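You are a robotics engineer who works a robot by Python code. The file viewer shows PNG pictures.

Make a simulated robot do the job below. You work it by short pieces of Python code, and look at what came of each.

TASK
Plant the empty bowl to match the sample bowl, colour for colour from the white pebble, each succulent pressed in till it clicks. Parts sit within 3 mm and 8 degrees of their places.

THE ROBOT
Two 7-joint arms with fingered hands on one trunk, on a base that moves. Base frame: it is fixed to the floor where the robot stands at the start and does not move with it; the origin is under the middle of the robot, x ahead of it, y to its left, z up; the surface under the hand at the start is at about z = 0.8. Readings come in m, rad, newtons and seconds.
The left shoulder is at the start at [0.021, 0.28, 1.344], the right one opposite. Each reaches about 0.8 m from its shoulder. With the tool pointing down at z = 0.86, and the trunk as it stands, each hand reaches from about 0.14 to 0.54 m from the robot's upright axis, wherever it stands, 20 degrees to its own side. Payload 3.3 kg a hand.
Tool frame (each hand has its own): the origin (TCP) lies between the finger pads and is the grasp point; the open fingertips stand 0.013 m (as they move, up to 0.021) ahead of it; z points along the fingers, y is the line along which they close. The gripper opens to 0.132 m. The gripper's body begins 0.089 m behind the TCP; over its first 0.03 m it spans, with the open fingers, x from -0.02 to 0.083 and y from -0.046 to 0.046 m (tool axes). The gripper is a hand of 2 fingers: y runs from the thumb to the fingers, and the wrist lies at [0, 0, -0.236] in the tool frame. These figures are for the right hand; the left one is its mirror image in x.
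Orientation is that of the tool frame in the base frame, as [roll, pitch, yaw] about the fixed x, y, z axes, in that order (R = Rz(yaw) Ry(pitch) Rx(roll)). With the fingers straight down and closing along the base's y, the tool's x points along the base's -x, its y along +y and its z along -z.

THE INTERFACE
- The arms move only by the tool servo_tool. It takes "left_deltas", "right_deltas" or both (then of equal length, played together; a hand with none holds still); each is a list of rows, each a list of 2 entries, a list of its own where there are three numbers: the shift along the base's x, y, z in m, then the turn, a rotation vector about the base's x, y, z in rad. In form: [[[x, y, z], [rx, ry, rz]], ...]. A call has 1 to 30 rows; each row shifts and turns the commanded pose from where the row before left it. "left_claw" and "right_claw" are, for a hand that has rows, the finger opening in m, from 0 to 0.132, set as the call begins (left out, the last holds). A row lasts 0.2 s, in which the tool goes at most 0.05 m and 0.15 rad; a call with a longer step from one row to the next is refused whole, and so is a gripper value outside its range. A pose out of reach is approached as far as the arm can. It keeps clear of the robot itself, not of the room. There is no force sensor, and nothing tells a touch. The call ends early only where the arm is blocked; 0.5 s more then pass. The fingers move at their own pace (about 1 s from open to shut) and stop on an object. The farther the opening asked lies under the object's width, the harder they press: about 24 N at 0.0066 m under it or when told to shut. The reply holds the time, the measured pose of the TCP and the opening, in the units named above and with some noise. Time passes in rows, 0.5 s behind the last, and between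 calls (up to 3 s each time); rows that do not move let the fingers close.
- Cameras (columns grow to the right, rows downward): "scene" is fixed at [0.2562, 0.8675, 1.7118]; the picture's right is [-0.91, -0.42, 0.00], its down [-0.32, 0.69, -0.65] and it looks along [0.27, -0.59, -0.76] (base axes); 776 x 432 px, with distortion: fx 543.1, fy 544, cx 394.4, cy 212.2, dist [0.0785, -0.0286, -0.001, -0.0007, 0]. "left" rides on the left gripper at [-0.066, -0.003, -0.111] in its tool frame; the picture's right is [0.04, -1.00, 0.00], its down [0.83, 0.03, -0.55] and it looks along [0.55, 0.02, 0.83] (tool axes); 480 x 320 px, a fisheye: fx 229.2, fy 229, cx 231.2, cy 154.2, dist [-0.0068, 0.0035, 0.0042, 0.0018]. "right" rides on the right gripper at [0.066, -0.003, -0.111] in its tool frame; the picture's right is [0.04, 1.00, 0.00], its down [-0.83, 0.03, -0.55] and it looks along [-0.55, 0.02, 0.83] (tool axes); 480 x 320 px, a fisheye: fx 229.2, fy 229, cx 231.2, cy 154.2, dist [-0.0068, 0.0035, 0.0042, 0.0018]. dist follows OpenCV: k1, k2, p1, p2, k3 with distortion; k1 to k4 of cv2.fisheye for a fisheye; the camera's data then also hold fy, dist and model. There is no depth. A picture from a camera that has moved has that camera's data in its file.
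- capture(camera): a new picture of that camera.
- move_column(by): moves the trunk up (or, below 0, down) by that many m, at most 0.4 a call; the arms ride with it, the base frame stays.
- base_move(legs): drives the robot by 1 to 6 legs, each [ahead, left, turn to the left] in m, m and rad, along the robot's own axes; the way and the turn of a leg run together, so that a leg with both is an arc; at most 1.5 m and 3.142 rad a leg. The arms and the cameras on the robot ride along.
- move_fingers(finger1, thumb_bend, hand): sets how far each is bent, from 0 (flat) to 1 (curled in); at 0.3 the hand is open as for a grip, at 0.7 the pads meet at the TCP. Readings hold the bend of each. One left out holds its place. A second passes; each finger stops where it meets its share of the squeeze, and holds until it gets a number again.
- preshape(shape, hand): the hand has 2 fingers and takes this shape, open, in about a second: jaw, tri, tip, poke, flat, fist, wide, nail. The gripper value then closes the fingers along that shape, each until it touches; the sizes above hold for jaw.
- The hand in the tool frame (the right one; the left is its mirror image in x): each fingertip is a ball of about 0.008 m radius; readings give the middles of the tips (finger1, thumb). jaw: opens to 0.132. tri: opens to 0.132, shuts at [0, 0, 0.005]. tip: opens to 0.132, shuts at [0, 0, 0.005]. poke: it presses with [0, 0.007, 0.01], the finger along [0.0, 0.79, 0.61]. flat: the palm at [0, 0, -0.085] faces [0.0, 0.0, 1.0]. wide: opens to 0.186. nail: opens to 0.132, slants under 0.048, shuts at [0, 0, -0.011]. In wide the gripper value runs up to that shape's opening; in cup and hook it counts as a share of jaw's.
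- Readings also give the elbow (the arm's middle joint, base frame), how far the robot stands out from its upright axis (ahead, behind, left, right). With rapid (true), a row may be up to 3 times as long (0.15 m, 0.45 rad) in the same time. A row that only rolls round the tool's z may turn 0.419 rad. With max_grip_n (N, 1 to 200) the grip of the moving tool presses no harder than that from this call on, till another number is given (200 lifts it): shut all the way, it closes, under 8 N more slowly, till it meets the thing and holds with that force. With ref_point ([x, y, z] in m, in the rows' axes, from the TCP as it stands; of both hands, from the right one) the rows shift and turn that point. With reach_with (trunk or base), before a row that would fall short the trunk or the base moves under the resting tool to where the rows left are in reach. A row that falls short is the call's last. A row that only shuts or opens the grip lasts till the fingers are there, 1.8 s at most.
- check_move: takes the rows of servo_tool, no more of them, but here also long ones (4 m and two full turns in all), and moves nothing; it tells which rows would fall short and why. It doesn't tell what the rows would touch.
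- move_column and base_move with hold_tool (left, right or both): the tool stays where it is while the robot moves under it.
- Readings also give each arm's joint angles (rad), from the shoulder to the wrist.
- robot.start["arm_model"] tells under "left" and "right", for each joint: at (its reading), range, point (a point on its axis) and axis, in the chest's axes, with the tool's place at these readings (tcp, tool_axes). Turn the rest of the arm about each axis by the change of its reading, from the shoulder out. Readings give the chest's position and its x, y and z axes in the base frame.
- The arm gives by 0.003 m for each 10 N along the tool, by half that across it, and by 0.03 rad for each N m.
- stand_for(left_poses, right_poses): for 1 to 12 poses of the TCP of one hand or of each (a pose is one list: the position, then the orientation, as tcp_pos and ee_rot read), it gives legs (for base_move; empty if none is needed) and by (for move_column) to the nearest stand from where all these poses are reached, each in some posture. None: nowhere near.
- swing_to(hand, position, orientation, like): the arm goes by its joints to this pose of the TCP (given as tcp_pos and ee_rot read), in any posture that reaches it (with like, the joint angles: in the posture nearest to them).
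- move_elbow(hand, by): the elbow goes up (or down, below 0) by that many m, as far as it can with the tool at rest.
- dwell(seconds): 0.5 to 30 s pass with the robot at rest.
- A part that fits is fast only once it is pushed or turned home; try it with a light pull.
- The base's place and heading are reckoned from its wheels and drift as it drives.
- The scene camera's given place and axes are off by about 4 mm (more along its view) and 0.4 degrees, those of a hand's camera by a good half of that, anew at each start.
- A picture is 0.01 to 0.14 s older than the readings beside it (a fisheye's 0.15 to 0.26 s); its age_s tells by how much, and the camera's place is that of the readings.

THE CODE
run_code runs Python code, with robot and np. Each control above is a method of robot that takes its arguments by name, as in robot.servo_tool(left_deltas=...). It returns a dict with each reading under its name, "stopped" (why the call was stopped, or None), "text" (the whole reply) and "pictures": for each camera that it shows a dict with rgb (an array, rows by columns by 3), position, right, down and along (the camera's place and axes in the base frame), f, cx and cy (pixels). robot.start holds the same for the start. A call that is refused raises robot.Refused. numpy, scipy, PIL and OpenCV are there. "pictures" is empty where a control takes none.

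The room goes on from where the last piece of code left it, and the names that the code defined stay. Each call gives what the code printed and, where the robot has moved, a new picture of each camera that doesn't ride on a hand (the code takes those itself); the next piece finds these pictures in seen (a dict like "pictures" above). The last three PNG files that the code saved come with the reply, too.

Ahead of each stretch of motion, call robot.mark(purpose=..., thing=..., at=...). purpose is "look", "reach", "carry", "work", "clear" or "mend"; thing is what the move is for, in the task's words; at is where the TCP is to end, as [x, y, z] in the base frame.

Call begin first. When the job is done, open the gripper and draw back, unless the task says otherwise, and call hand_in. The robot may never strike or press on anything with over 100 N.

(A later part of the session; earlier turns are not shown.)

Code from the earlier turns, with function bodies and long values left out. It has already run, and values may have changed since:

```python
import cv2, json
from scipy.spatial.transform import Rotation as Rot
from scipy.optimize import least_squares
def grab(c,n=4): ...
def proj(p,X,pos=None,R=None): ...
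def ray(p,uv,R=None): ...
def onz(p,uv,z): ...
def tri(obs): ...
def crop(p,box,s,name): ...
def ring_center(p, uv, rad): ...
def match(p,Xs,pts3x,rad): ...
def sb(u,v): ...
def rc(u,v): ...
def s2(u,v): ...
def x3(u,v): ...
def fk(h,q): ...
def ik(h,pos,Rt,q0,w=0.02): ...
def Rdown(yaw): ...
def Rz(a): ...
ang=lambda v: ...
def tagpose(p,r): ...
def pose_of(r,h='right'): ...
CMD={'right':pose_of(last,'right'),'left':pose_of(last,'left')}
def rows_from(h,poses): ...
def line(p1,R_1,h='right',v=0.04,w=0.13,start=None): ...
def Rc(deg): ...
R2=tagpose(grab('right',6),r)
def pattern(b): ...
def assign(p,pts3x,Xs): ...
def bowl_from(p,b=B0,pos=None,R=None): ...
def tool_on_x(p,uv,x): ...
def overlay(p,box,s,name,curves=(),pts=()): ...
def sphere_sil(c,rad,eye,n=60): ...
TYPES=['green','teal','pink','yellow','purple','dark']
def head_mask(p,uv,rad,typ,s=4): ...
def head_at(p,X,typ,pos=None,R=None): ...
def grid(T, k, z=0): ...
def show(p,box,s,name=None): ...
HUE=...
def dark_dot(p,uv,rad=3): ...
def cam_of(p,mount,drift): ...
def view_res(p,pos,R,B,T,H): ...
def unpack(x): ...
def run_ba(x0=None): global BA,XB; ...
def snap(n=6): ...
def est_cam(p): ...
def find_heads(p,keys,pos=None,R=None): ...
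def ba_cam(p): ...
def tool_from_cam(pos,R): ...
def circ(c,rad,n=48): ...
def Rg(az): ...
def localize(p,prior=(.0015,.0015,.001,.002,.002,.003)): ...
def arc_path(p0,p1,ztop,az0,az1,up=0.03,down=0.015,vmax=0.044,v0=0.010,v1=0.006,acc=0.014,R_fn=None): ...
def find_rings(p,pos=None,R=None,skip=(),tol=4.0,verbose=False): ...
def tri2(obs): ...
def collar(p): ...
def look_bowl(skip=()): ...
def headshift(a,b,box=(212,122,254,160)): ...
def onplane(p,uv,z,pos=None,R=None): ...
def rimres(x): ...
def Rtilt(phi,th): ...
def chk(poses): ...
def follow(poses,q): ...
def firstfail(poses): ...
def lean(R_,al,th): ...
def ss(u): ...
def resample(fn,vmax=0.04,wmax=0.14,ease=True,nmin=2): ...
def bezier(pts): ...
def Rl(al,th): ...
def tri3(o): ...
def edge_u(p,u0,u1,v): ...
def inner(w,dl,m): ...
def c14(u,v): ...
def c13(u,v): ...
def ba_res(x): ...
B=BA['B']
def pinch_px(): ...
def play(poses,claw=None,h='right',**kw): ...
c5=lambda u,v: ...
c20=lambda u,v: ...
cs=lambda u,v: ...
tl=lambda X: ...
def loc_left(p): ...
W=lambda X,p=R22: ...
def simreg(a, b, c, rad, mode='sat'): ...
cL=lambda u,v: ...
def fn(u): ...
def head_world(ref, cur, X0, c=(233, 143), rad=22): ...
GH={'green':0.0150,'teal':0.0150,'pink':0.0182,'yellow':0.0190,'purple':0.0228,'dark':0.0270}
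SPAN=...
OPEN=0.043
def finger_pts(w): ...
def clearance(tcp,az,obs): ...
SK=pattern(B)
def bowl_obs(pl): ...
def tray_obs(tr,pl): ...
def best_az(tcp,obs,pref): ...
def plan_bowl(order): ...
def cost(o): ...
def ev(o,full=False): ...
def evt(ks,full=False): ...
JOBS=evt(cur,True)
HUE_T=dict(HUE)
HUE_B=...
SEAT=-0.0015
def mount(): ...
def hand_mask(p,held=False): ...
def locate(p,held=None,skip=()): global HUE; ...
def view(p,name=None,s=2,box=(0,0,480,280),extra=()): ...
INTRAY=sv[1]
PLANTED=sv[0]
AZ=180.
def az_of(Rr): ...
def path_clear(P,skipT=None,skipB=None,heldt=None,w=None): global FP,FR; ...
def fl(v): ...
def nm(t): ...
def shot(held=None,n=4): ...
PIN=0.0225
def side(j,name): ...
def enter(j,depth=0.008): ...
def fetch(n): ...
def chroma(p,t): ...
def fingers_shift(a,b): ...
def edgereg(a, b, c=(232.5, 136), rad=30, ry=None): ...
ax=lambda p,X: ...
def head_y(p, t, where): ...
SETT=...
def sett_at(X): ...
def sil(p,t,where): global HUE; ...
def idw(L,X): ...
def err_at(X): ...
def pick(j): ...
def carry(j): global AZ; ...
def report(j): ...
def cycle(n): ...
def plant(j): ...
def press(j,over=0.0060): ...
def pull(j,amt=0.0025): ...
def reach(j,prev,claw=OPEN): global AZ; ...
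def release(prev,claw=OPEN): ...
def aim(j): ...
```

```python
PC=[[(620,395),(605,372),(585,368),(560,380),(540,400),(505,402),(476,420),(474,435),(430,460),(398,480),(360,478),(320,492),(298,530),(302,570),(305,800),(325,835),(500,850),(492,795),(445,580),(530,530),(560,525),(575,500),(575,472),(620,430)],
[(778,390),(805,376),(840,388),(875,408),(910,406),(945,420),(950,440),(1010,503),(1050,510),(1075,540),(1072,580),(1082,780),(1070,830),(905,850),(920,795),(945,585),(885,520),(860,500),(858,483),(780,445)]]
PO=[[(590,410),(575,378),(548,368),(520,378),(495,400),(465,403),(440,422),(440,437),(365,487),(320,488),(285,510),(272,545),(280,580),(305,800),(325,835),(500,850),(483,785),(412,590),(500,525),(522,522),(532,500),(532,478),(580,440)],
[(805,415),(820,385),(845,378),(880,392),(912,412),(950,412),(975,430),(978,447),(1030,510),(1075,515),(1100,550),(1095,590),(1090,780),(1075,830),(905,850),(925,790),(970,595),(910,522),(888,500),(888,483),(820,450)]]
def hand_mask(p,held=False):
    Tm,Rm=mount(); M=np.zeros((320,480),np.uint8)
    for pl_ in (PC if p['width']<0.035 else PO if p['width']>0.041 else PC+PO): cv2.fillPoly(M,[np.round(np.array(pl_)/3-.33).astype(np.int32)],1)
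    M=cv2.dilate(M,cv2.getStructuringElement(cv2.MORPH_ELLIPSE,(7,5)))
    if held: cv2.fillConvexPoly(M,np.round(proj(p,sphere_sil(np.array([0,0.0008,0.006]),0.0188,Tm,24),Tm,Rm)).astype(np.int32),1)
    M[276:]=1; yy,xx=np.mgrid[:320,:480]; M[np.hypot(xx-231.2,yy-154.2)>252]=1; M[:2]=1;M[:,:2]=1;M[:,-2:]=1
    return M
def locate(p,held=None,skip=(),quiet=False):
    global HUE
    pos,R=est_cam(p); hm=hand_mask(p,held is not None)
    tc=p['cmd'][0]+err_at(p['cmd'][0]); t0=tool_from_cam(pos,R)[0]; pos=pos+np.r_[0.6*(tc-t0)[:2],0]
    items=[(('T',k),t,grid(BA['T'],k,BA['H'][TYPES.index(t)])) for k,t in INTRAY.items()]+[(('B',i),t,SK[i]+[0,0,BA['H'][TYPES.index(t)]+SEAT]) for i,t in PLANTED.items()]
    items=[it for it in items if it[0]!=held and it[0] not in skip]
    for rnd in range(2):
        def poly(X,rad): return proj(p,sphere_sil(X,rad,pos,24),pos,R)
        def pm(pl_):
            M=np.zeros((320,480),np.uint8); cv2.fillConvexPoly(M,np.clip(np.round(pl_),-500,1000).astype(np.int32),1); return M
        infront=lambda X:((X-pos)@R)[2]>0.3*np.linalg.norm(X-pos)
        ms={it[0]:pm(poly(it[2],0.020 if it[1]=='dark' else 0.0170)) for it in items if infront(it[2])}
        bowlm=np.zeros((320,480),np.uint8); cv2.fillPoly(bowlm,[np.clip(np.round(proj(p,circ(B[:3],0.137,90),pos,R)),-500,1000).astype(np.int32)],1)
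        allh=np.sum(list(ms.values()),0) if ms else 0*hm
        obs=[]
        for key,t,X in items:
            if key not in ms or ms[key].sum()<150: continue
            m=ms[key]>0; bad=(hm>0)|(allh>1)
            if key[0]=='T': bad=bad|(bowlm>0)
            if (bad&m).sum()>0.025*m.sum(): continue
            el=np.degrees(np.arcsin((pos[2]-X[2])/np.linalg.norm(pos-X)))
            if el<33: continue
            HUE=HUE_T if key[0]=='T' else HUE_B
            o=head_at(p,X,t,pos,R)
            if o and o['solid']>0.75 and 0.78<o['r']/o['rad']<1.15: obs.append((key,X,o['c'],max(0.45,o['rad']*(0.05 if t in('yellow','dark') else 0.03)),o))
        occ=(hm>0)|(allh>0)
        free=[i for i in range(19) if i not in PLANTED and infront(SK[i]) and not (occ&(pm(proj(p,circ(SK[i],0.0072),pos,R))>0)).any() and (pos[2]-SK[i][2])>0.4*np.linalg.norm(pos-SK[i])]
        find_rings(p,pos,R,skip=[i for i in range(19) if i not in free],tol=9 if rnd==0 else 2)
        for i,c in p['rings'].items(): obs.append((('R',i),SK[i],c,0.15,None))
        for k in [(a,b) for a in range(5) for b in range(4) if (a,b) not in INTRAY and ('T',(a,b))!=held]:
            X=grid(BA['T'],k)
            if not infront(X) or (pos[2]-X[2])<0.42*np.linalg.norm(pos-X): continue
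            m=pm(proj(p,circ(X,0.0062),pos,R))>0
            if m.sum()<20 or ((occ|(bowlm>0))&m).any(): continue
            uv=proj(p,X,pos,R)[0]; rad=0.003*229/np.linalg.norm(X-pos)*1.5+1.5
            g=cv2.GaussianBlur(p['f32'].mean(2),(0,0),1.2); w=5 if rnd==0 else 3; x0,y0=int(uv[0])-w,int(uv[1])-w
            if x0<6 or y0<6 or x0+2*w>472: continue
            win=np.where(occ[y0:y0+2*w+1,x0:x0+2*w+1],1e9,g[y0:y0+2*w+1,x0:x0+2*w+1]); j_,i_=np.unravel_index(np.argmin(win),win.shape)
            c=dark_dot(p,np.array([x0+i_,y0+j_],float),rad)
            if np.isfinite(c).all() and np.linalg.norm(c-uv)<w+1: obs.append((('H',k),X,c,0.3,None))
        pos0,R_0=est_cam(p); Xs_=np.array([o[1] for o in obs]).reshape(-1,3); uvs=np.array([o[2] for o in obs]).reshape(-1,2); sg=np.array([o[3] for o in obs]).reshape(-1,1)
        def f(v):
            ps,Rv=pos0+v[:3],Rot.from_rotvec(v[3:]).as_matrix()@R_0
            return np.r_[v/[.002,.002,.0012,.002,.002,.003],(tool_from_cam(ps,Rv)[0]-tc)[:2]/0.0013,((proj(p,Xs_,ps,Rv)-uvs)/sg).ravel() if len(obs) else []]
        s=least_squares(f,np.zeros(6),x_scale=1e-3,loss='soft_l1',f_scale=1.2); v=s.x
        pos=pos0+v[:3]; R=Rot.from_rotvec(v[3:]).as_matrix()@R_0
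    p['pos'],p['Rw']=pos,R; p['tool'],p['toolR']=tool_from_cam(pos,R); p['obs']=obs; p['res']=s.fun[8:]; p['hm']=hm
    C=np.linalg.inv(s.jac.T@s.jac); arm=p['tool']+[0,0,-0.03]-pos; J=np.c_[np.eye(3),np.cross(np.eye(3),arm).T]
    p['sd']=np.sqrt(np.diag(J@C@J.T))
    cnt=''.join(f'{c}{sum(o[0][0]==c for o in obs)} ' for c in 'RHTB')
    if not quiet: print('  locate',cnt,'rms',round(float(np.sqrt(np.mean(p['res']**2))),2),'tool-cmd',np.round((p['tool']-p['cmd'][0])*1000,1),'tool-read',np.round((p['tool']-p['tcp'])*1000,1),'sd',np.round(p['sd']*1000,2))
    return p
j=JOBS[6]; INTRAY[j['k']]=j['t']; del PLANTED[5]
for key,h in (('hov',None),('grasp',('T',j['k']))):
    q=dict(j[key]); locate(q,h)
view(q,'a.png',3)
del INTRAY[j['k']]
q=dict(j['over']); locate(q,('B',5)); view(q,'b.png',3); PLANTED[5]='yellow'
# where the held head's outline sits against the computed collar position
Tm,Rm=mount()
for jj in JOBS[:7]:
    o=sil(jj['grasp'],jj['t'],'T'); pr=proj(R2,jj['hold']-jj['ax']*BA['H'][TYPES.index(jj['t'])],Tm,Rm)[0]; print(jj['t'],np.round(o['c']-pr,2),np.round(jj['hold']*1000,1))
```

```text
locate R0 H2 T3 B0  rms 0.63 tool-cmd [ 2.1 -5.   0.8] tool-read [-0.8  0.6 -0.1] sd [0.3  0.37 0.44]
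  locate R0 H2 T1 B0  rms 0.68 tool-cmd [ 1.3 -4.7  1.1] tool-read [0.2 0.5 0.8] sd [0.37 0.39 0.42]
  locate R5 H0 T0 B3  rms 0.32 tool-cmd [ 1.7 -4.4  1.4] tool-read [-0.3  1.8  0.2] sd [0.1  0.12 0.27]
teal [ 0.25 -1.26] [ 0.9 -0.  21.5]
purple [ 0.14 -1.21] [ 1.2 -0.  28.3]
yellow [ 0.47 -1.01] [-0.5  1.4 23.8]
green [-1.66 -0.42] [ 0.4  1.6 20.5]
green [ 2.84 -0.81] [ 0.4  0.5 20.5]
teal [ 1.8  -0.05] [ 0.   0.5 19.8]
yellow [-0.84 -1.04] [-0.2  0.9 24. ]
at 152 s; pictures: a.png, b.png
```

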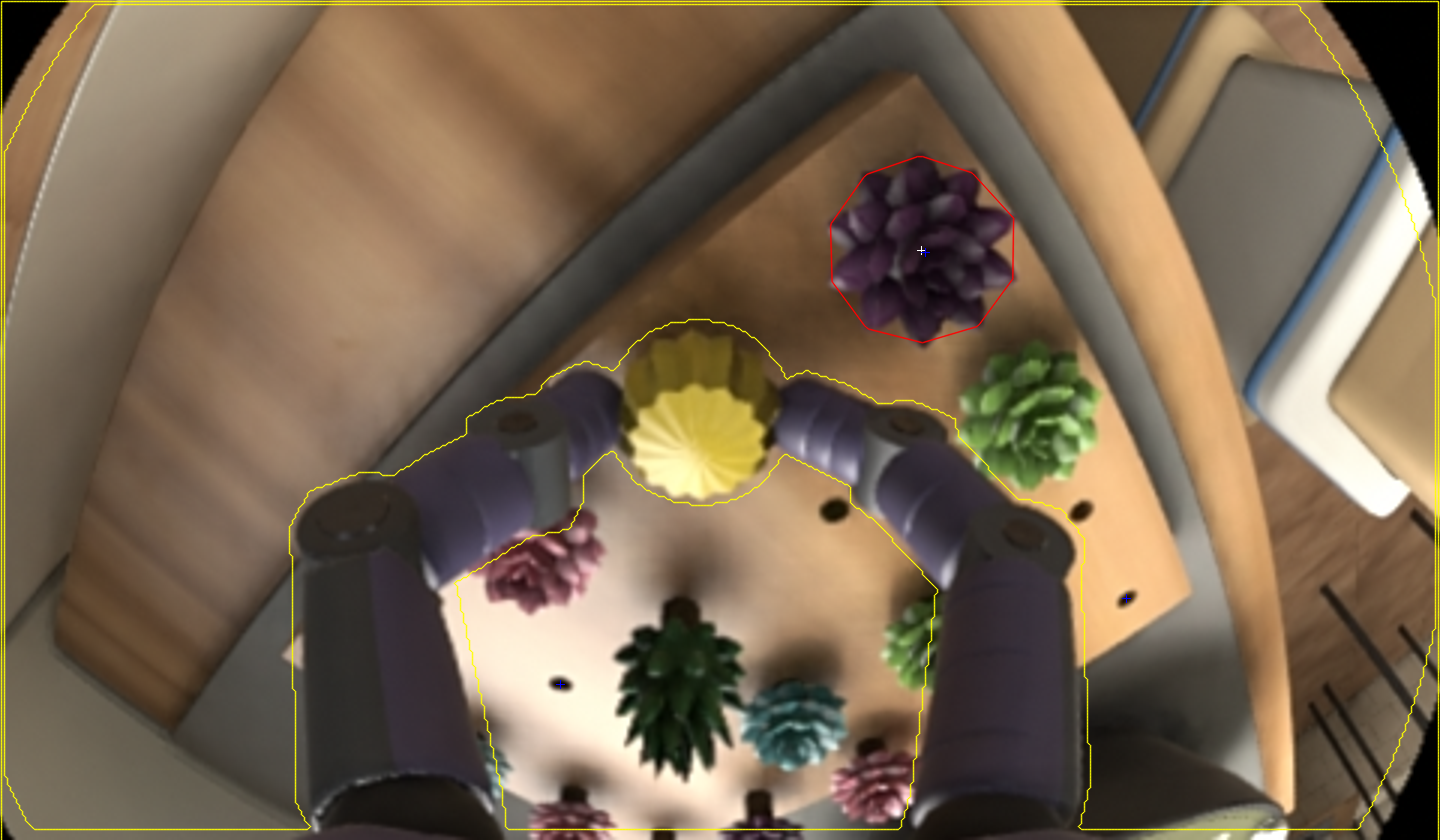

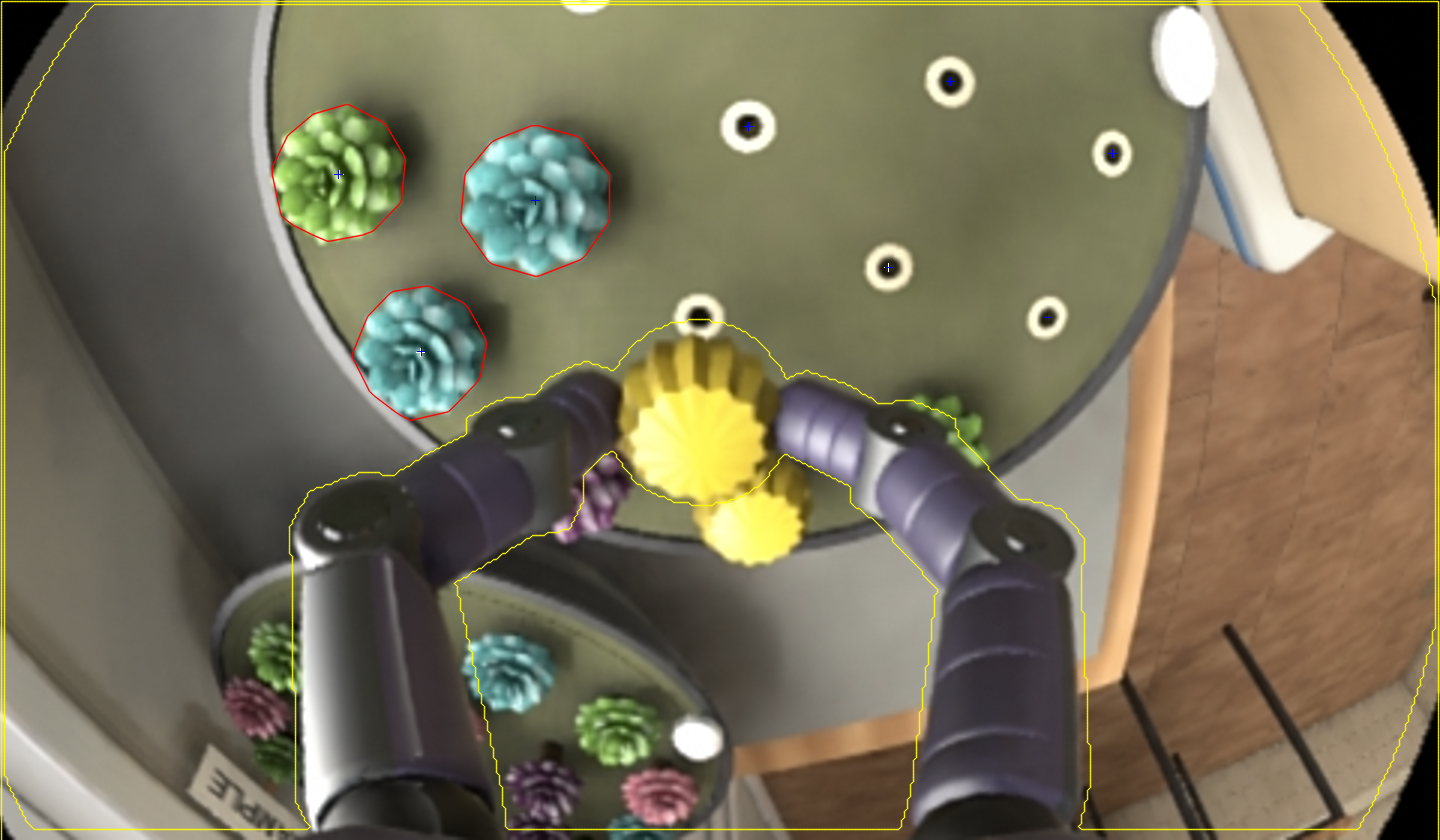

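```python
def aim(j):
    p=j['over']; ys=[j['yh']+j['slip'][0]*0.00058,head_y(p,j['t'],'B')[0]]
    yh=np.mean(ys) if abs(ys[0]-ys[1])<0.0007 else np.median([ys[0],ys[1],j['hold'][1]+0.0005])
    tip=j['hold']+PIN*j['ax']; tip[1]+=0.65*np.clip(yh-j['hold'][1],-0.002,0.002); j['tipT']=tip
    e=p['tool']+p['toolR']@tip-SK[j['i']]; dr=0.8*np.clip(sett_at(p['tool'])-(p['tool']-p['cmd'][0]),-0.002,0.002); dr[2]=0
    j['e']=e+dr; print('  head y',np.round(np.array(ys)*1000,1),'tip-sock',np.round(e*1000,1),'expected drift',np.round(dr*1000,1))
    assert p['sd'][:2].max()<0.0007
cycle(7)
```

```text
JOB 7 purple (0, 0) -> 6
reach rows 15 clearance (np.float64(9.0), 0)
t=152.9 n=1 tcp=[0.493  0.3579 0.9134] err_mm=[ 1.5 -5.9  0.8] rot_mrad=[3. 6. 2.] w=0.042 stopped=None
  locate R5 H0 T0 B2  rms 0.53 tool-cmd [ 2.3 -5.2  1.1] tool-read [0.8 0.6 0.2] sd [0.09 0.1  0.27]
  released: hand rose 2.44 head rose -0.01 [ 1.63  -2.289 -0.024  0.001] corr 0.94
t=157.0 n=16 tcp=[ 0.4239 -0.0433  0.8797] err_mm=[ 1.6 -4.7  0.9] rot_mrad=[6. 3. 4.] w=0.0421 stopped=None
  locate R0 H2 T4 B0  rms 0.4 tool-cmd [ 1.4 -5.3  1.2] tool-read [-0.3 -0.6  0.3] sd [0.4  0.52 0.61]
  hover off target [ 0.2 -1.  16.1] target seen True
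t=158.1 n=3 tcp=[ 0.4234 -0.0426  0.8646] err_mm=[ 1.2 -4.4  2. ] rot_mrad=[6. 5. 3.] w=0.0421 stopped=None
t=159.4 n=2 tcp=[ 0.4236 -0.0425  0.8647] err_mm=[ 1.4 -4.3  2.1] rot_mrad=[5. 4. 3.] w=0.0295 stopped=None
  locate R0 H2 T1 B0  rms 0.25 tool-cmd [ 0.9 -4.2  1.6] tool-read [-0.6  0.1 -0.5] sd [0.45 0.6  0.62]
  collar in tool [ 0.2  0.4 28.2] width 0.0295 [[-0.0004, 0.0225, 0.005], [0.0003, -0.0209, 0.0039]]
carry rows 15 clearance (np.float64(8.4), 14)
t=164.3 n=16 tcp=[0.4424 0.3482 0.9512] err_mm=[ 3.4 -6.6  0.5] rot_mrad=[9. 2. 1.] w=0.029 stopped=None
  locate R8 H0 T1 B2  rms 0.67 tool-cmd [ 1.3 -3.7  0.6] tool-read [-2.2  2.9  0.1] sd [0.09 0.08 0.18]
  head shift in hand [-0.43  0.42] corr 0.55 width 0.029
  head y [0.3 0.1] tip-sock [ 0.3  0.8 11.5] expected drift [ 0.1 -0.6  0. ]
t=165.6 n=5 tcp=[0.4405 0.3491 0.933 ] err_mm=[ 1.9 -5.5  1.8] rot_mrad=[ 6.  4. -1.] w=0.029 stopped=None
  locate R8 H0 T0 B1  rms 0.75 tool-cmd [ 1.5 -4.5  1.8] tool-read [-0.4  1.  -0. ] sd [0.07 0.06 0.16]
  entered: tip-sock [ 0.  -0.3 -6.8] head shift [-0.004 -0.037 -0.001  0.   ] corr 1.0 width 0.029
t=166.9 n=6 tcp=[0.4414 0.3482 0.9146] err_mm=[ 2.8 -6.6  4. ] rot_mrad=[ 9.  1. -2.] w=0.0298 stopped=None
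  locate R8 H0 T0 B1  rms 0.92 tool-cmd [ 1.9 -5.3  4.5] tool-read [-0.9  1.3  0.5] sd [0.06 0.05 0.14]
  pressed: give mm 3.8 slip mm 0.8 collar mm -1.4 [-0.967  0.764 -0.007  0.011] corr 0.94 width 0.0298
t=167.8 n=4 tcp=[0.4413 0.3492 0.9161] err_mm=[ 2.7 -5.6 -0.8] rot_mrad=[ 8.  1. -0.] w=0.0297 stopped=None
  locate R8 H0 T0 B1  rms 1.02 tool-cmd [ 1.8 -5.2 -1.1] tool-read [-0.9  0.4 -0.3] sd [0.06 0.05 0.15]
  pulled: hand rose 0.74 head rose 0.06 tension mm 1.76 [-0.142 -0.629  0.001 -0.001] corr 0.97 width 0.0297 HOLDS
at 168 s; pictures: scene, a.png, b.png
```

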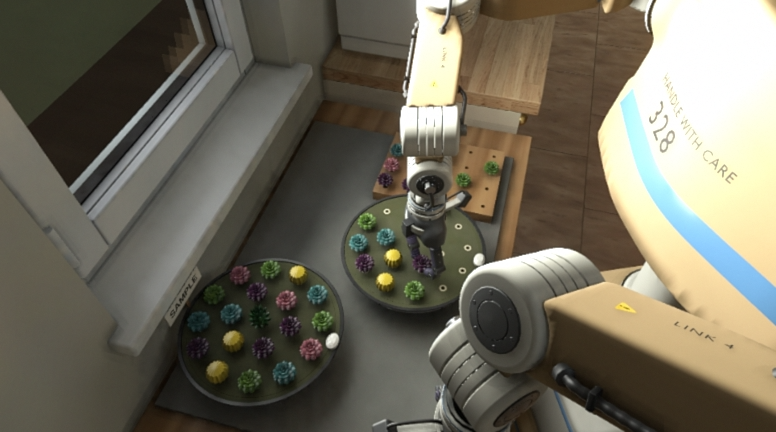

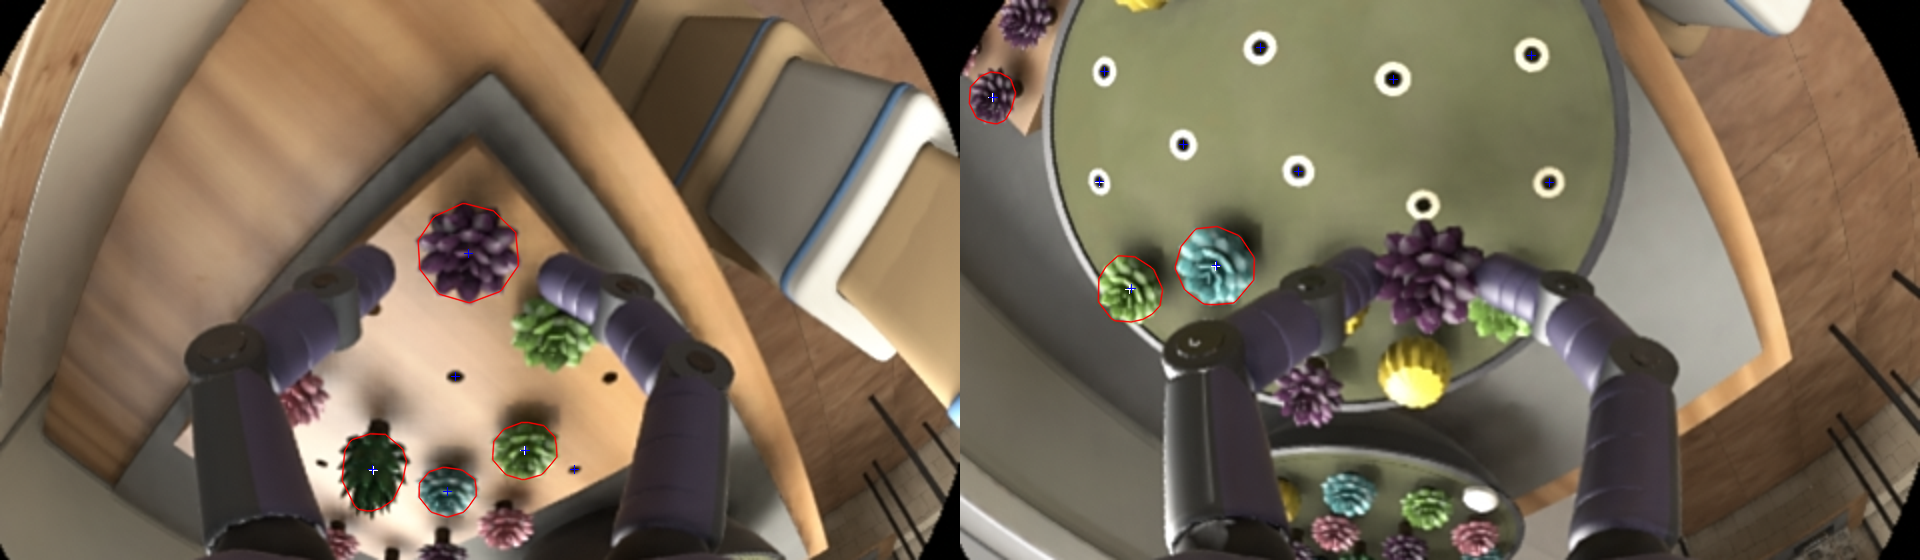

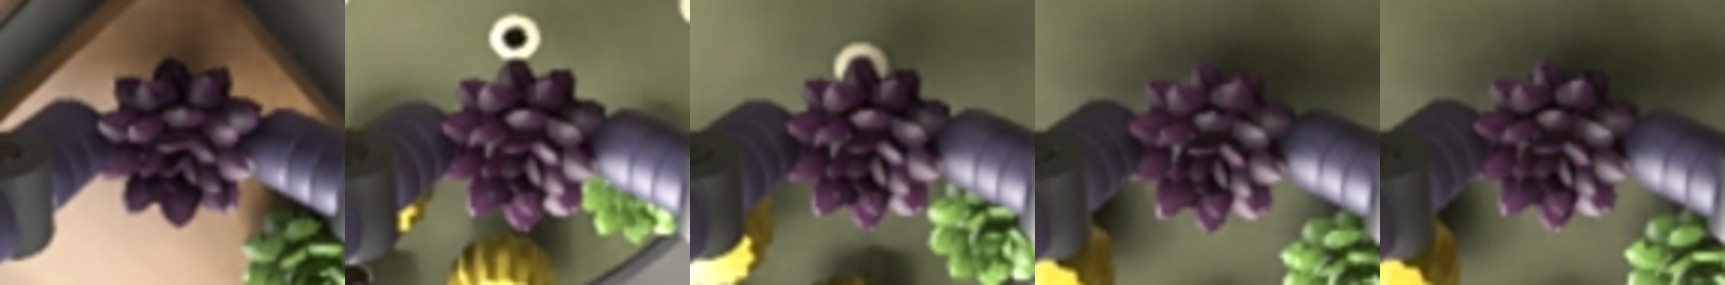

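```python
def aim(j):
    p=j['over']; ys=[j['yh']+j['slip'][0]*0.00058,head_y(p,j['t'],'B')[0]]
    yh=np.mean(ys) if abs(ys[0]-ys[1])<0.0007 else np.median([ys[0],ys[1],j['hold'][1]+0.0005])
    if j['t']=='purple': yh=0.5*(max(ys)+0.0004)+0.5*(0.5*j['hold'][1]+0.0008)
    tip=j['hold']+PIN*j['ax']; tip[1]+=0.65*np.clip(yh-j['hold'][1],-0.002,0.002); j['tipT']=tip
    e=p['tool']+p['toolR']@tip-SK[j['i']]; dr=0.8*np.clip(sett_at(p['tool'])-(p['tool']-p['cmd'][0]),-0.002,0.002); dr[2]=0
    j['e']=e+dr; print('  head y',np.round(np.array(ys)*1000,1),'tip-sock',np.round(e*1000,1),'expected drift',np.round(dr*1000,1))
    assert p['sd'][:2].max()<0.0007
cycle(8)
```

```text
JOB 8 teal (4, 1) -> 17
reach rows 13 clearance (np.float64(10.7), 0)
t=168.9 n=1 tcp=[0.4397 0.3492 0.9178] err_mm=[ 1.1 -5.6  0.9] rot_mrad=[ 8.  1. -0.] w=0.0434 stopped=None
  locate R8 H0 T0 B1  rms 0.96 tool-cmd [ 1.1 -5.1  0.8] tool-read [-0.1  0.5 -0.1] sd [0.06 0.05 0.16]
  released: hand rose 2.65 head rose 0.14 [-1.625 -1.725 -0.016  0.004] corr 0.94
t=172.7 n=14 tcp=[0.6294 0.044  0.8712] err_mm=[ 2.2 -4.4  1.6] rot_mrad=[ 9.  3. -0.] w=0.0424 stopped=None
  locate R0 H4 T5 B0  rms 0.67 tool-cmd [ 1.2 -4.5  1.2] tool-read [-1.  -0.2 -0.3] sd [0.12 0.17 0.33]
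  hover off target [-0.1 -0.4 14.9] target seen True
t=173.6 n=3 tcp=[0.6278 0.0452 0.857 ] err_mm=[ 0.5 -3.3  2.3] rot_mrad=[ 9.  3. -0.] w=0.0424 stopped=None
t=175.0 n=2 tcp=[0.6276 0.0452 0.857 ] err_mm=[ 0.3 -3.3  2.3] rot_mrad=[ 9.  3. -0.] w=0.0289 stopped=None
  locate R0 H4 T3 B0  rms 0.79 tool-cmd [ 1.3 -4.2  1.4] tool-read [ 0.9 -0.9 -1. ] sd [0.12 0.18 0.31]
  collar in tool [ 0.2  0.9 20. ] width 0.0289 [[-0.0001, 0.0217, 0.0047], [0.0002, -0.0219, 0.0033]]
carry rows 15 clearance (np.float64(8.1), 14)
t=179.1 n=16 tcp=[0.3913 0.3688 0.9428] err_mm=[ 2.1 -4.1  0.2] rot_mrad=[10. -0.  5.] w=0.0289 stopped=None
  locate R7 H3 T0 B2  rms 1.56 tool-cmd [ 0.4 -3.7  1.5] tool-read [-1.7  0.4  1.3] sd [0.13 0.1  0.33]
  head shift in hand [0.08 0.61] corr 0.58 width 0.0289
  head y [0.2 0.3] tip-sock [-1.1  1.  12.5] expected drift [ 1.  -0.6  0. ]
t=180.4 n=5 tcp=[0.3915 0.367  0.9231] err_mm=[ 2.2 -5.5  1. ] rot_mrad=[10. -0.  5.] w=0.0289 stopped=None
  locate R8 H1 T0 B0  rms 0.34 tool-cmd [ 0.9 -5.2  1.5] tool-read [-1.3  0.3  0.5] sd [0.13 0.09 0.31]
  entered: tip-sock [-0.5 -1.  -8. ] head shift [-0.045 -0.199  0.002 -0.002] corr 0.99 width 0.0289
t=181.6 n=6 tcp=[0.392  0.3678 0.9067] err_mm=[ 2.3 -5.4  4.8] rot_mrad=[10. -0.  5.] w=0.0293 stopped=None
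  locate R8 H0 T0 B1  rms 0.5 tool-cmd [ 0.9 -5.   5.4] tool-read [-1.5  0.5  0.6] sd [0.13 0.09 0.28]
  pressed: give mm 4.2 slip mm 1.0 collar mm -0.7 [ 0.221  0.964 -0.    -0.008] corr 0.95 width 0.0293
t=182.5 n=4 tcp=[0.391  0.368  0.9091] err_mm=[ 1.3 -5.2  0.5] rot_mrad=[10. -0.  5.] w=0.0288 stopped=None
  locate R8 H0 T0 B1  rms 0.66 tool-cmd [ 0.9 -5.1 -0.2] tool-read [-0.4  0.2 -0.6] sd [0.13 0.09 0.3 ]
  pulled: hand rose 1.13 head rose 0.08 tension mm 1.37 [ 0.111 -0.967 -0.006 -0.   ] corr 0.96 width 0.0288 HOLDS
at 183 s; pictures: scene, a.png, b.png
```

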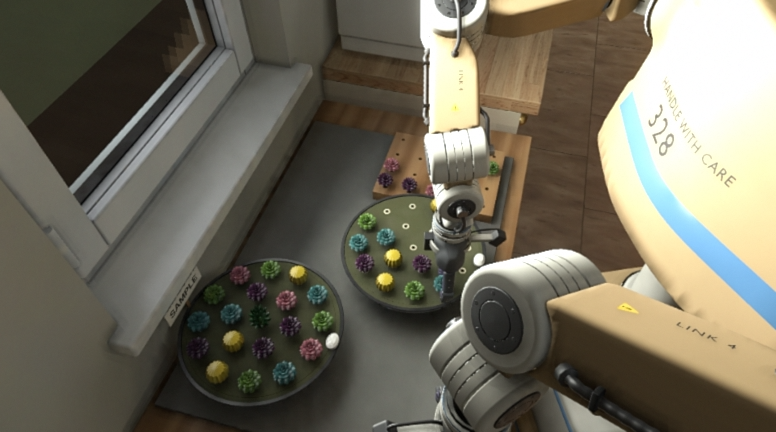

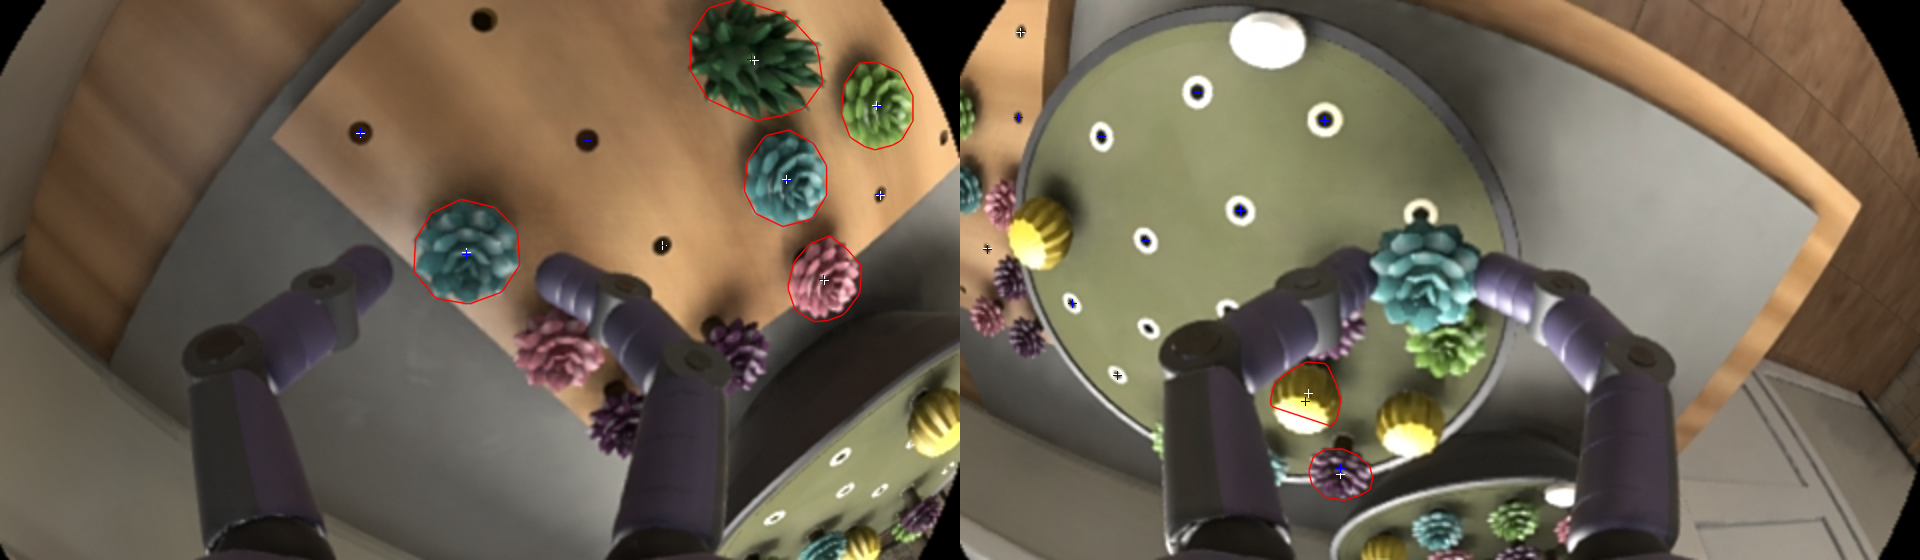

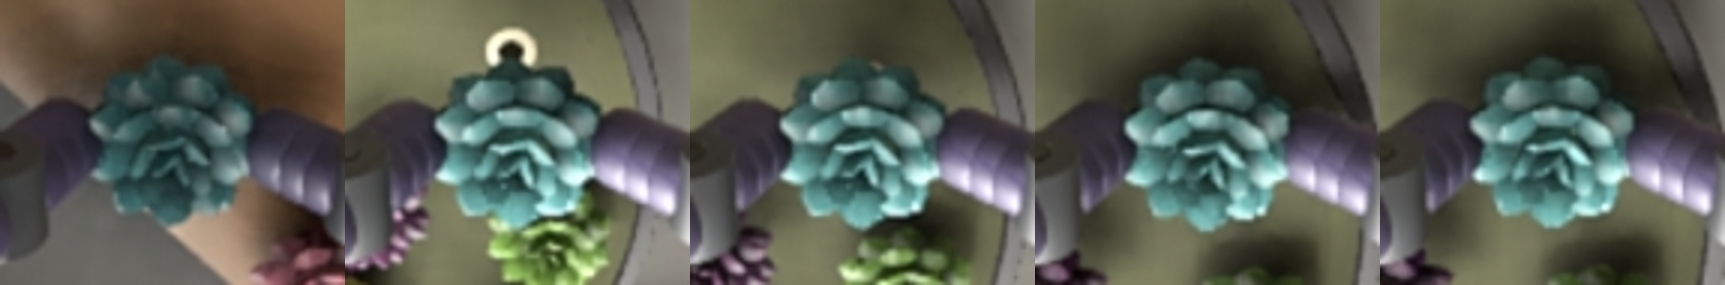

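```python
HUE_B['yellow']=(38,60,.30)
cycle(9)
```

```text
JOB 9 teal (2, 2) -> 8
reach rows 13 clearance (np.float64(6.4), 0)
t=183.6 n=1 tcp=[0.3924 0.3674 0.91  ] err_mm=[ 2.7 -5.8  1.4] rot_mrad=[10. -0.  5.] w=0.0422 stopped=None
  locate R8 H0 T0 B2  rms 0.55 tool-cmd [ 1.2 -5.1  1.1] tool-read [-1.5  0.8 -0.3] sd [0.13 0.09 0.28]
  released: hand rose 2.37 head rose -0.0 [ 0.446 -2.618 -0.015 -0.001] corr 0.96
t=187.2 n=14 tcp=[0.5135 0.079  0.8705] err_mm=[ 1.8 -2.7  0.8] rot_mrad=[ 6.  0. -2.] w=0.0419 stopped=None
  locate R1 H6 T5 B0  rms 0.62 tool-cmd [ 1.6 -4.7  0.9] tool-read [-0.2 -1.9  0.1] sd [0.11 0.12 0.14]
  hover off target [ 0.2 -0.6 14.5] target seen True
t=188.1 n=3 tcp=[0.5125 0.077  0.8569] err_mm=[ 0.9 -4.9  2.1] rot_mrad=[ 6.  0. -2.] w=0.0419 stopped=None
t=189.5 n=2 tcp=[0.5122 0.0767 0.8571] err_mm=[ 0.6 -5.2  2.3] rot_mrad=[ 6.  0. -2.] w=0.0284 stopped=None
  locate R0 H6 T3 B0  rms 0.51 tool-cmd [ 1.1 -4.3  1.4] tool-read [ 0.5  0.9 -0.9] sd [0.13 0.11 0.16]
  collar in tool [-0.2  0.7 20.2] width 0.0284 [[0.0004, 0.0228, 0.0052], [0.0002, -0.0195, 0.0037]]
carry rows 10 clearance (np.float64(7.5), 0)
t=192.4 n=11 tcp=[0.4155 0.2235 0.9443] err_mm=[ 1.9 -5.9  1. ] rot_mrad=[ 8. -3.  0.] w=0.0284 stopped=None
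  locate R6 H10 T4 B1  rms 0.8 tool-cmd [-0.  -4.3  1.1] tool-read [-1.9  1.6  0.1] sd [0.11 0.13 0.18]
  head shift in hand [0.11 0.52] corr 0.69 width 0.0284
  head y [2.3 2.2] tip-sock [-1.   0.4 12.6] expected drift [ 1.  -0.2  0. ]
t=193.5 n=5 tcp=[0.4148 0.2229 0.9246] err_mm=[ 1.2 -6.2  1.9] rot_mrad=[ 8. -3.  0.] w=0.0284 stopped=None
  locate R6 H10 T4 B1  rms 0.9 tool-cmd [ 0.9 -5.8  3.9] tool-read [-0.3  0.5  2. ] sd [0.09 0.12 0.15]
  entered: tip-sock [-0.1 -1.3 -5.2] head shift [ 0.017 -0.116  0.002 -0.001] corr 0.99 width 0.0284
t=194.8 n=6 tcp=[0.4153 0.2254 0.9068] err_mm=[ 1.7 -4.6  4.3] rot_mrad=[ 9. -5.  0.] w=0.0287 stopped=None
  locate R6 H9 T2 B1  rms 0.98 tool-cmd [ 1.5 -5.5  4.3] tool-read [-0.2 -0.8  0.1] sd [0.09 0.11 0.13]
  pressed: give mm 3.6 slip mm 0.7 collar mm -1.7 [-0.642  0.668  0.     0.018] corr 0.96 width 0.0287
t=195.7 n=4 tcp=[0.4165 0.2243 0.9085] err_mm=[ 2.9 -5.7 -0.1] rot_mrad=[ 7. -2.  0.] w=0.0284 stopped=None
  locate R6 H9 T2 B1  rms 0.98 tool-cmd [ 1.4 -5.4 -1. ] tool-read [-1.5  0.4 -0.8] sd [0.09 0.11 0.13]
  pulled: hand rose 0.81 head rose 0.11 tension mm 1.69 [-0.292 -0.643 -0.004 -0.006] corr 0.97 width 0.0284 HOLDS
at 196 s; pictures: scene, a.png, b.png
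```

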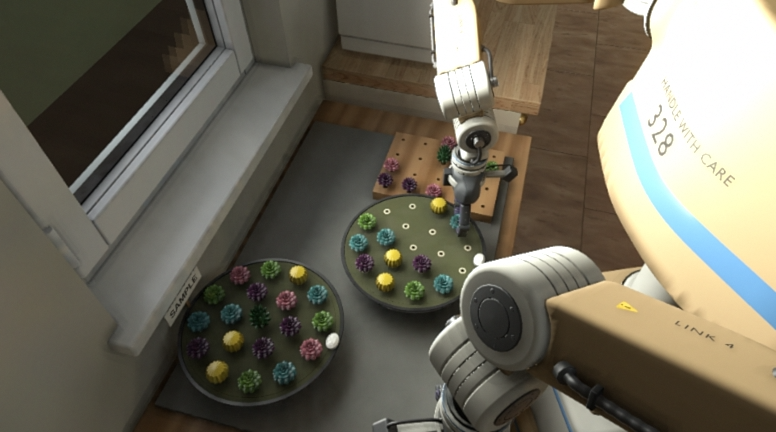

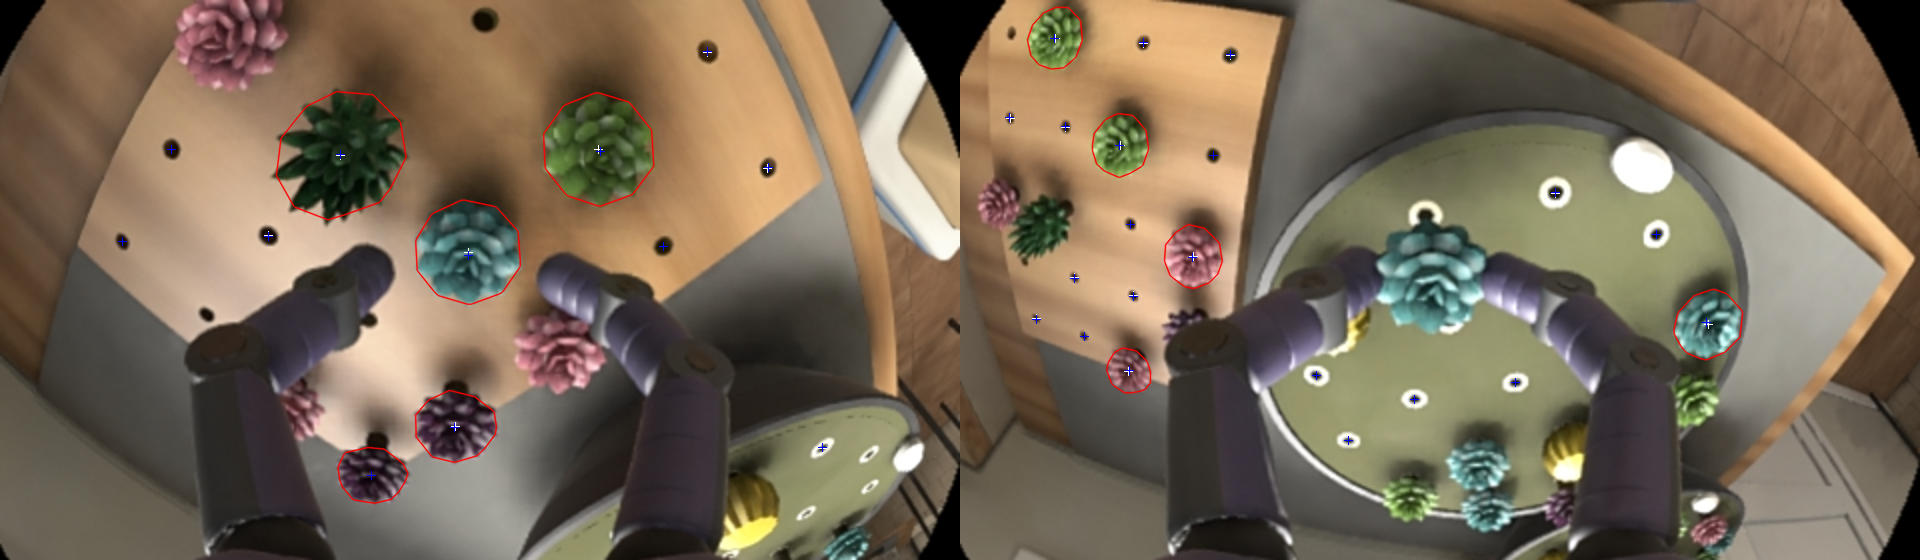

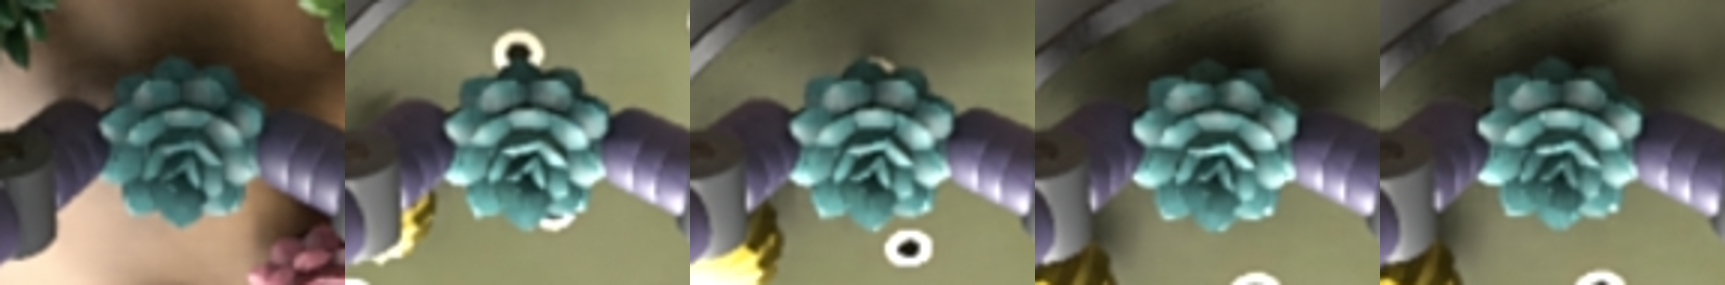

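```python
def aim(j):
    p=j['over']; ys=[j['yh']+j['slip'][0]*0.00058,head_y(p,j['t'],'B')[0]]
    yh=np.mean(ys) if abs(ys[0]-ys[1])<0.0007 else np.median([ys[0],ys[1],j['hold'][1]+0.0005])
    if j['t'] in('purple','dark'): yh=0.5*(np.clip(max(ys),-0.001,0.0025)+0.0003)+0.5*(0.5*j['hold'][1]+0.0008)
    tip=j['hold']+PIN*j['ax']; tip[1]+=0.65*np.clip(yh-j['hold'][1],-0.002,0.002); j['tipT']=tip
    e=p['tool']+p['toolR']@tip-SK[j['i']]; dr=0.65*np.clip(sett_at(p['tool'])-(p['tool']-p['cmd'][0]),-0.002,0.002)+[0.00015,-0.0005,0]; dr[2]=0
    j['e']=e+dr; print('  head y',np.round(np.array(ys)*1000,1),'tip-sock',np.round(e*1000,1),'expected drift',np.round(dr*1000,1))
    assert p['sd'][:2].max()<0.0007
cycle(10)
```

```text
JOB 10 pink (4, 2) -> 11
reach rows 11 clearance (np.float64(6.1), 0)
t=196.7 n=1 tcp=[0.4164 0.2251 0.91  ] err_mm=[ 2.8 -4.9  1.4] rot_mrad=[ 7. -2.  0.] w=0.044 stopped=None
  locate R6 H9 T2 B1  rms 1.0 tool-cmd [ 0.9 -5.2  1.1] tool-read [-1.9 -0.2 -0.2] sd [0.09 0.12 0.13]
  released: hand rose 2.92 head rose 0.2 [-1.148 -1.872 -0.021 -0.012] corr 0.96
t=200.0 n=12 tcp=[0.6209 0.0938 0.875 ] err_mm=[ 2.3 -6.   1.3] rot_mrad=[ 8. -3.  2.] w=0.044 stopped=None
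  locate R1 H5 T3 B0  rms 0.62 tool-cmd [ 1.5 -5.3  0.9] tool-read [-0.8  0.6 -0.5] sd [0.11 0.14 0.29]
  hover off target [ 0.1 -1.2 15.3] target seen True
t=201.1 n=3 tcp=[0.6196 0.0953 0.8589] err_mm=[ 1.1 -4.9  0.8] rot_mrad=[8. 3. 0.] w=0.044 stopped=None
t=202.6 n=2 tcp=[0.6196 0.0952 0.8589] err_mm=[ 1.1 -5.   0.8] rot_mrad=[7. 1. 0.] w=0.03 stopped=None
  locate R0 H4 T2 B0  rms 0.36 tool-cmd [ 0.7 -4.9  0.8] tool-read [-0.3  0.1 -0.1] sd [0.12 0.16 0.31]
  collar in tool [-0.6  0.5 22.8] width 0.03 [[0.0006, 0.022, 0.0038], [0.0, -0.021, 0.004]]
carry rows 10 clearance (np.float64(7.6), 9)
t=205.2 n=11 tcp=[0.5575 0.2487 0.948 ] err_mm=[ 1.7 -5.2  2.4] rot_mrad=[6. 2. 0.] w=0.0301 stopped=None
  locate R7 H0 T1 B2  rms 0.86 tool-cmd [ 1.3 -4.7  2.2] tool-read [-0.4  0.5 -0.2] sd [0.09 0.15 0.33]
  head shift in hand [-0.18  0.22] corr 0.58 width 0.0301
  head y [1.5 1.4] tip-sock [-0.1 -0.1 13.4] expected drift [ 0.3 -0.5  0. ]
t=206.2 n=5 tcp=[0.558  0.2494 0.9266] err_mm=[ 2.5 -5.1  2.4] rot_mrad=[6. 2. 0.] w=0.0301 stopped=None
  locate R7 H0 T1 B1  rms 1.0 tool-cmd [ 1.2 -5.1  4.6] tool-read [-1.3 -0.1  2.2] sd [0.08 0.13 0.31]
  entered: tip-sock [-0.5  0.1 -5.6] head shift [-0.05  -0.001 -0.003 -0.003] corr 1.0 width 0.0301
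t=207.5 n=6 tcp=[0.5587 0.2478 0.9097] err_mm=[ 2.8 -6.6  5.3] rot_mrad=[ 8. -1. -1.] w=0.0304 stopped=None
  locate R7 H0 T1 B2  rms 1.23 tool-cmd [ 1.8 -5.1  5.2] tool-read [-1.   1.5 -0.1] sd [0.08 0.13 0.29]
  pressed: give mm 3.7 slip mm 0.4 collar mm -1.9 [-0.331  0.354  0.004  0.006] corr 0.96 width 0.0304
t=208.4 n=4 tcp=[0.5584 0.2495 0.9103] err_mm=[ 2.5 -4.9 -0.2] rot_mrad=[ 6.  3. -1.] w=0.0305 stopped=None
  locate R7 H0 T1 B2  rms 1.14 tool-cmd [ 1.6 -5.  -0.4] tool-read [-0.9 -0.  -0.1] sd [0.08 0.13 0.28]
  pulled: hand rose 0.59 head rose -0.03 tension mm 1.91 [-0.435 -0.57  -0.005  0.004] corr 0.96 width 0.0305 HOLDS
at 208 s; pictures: scene, a.png, b.png
```

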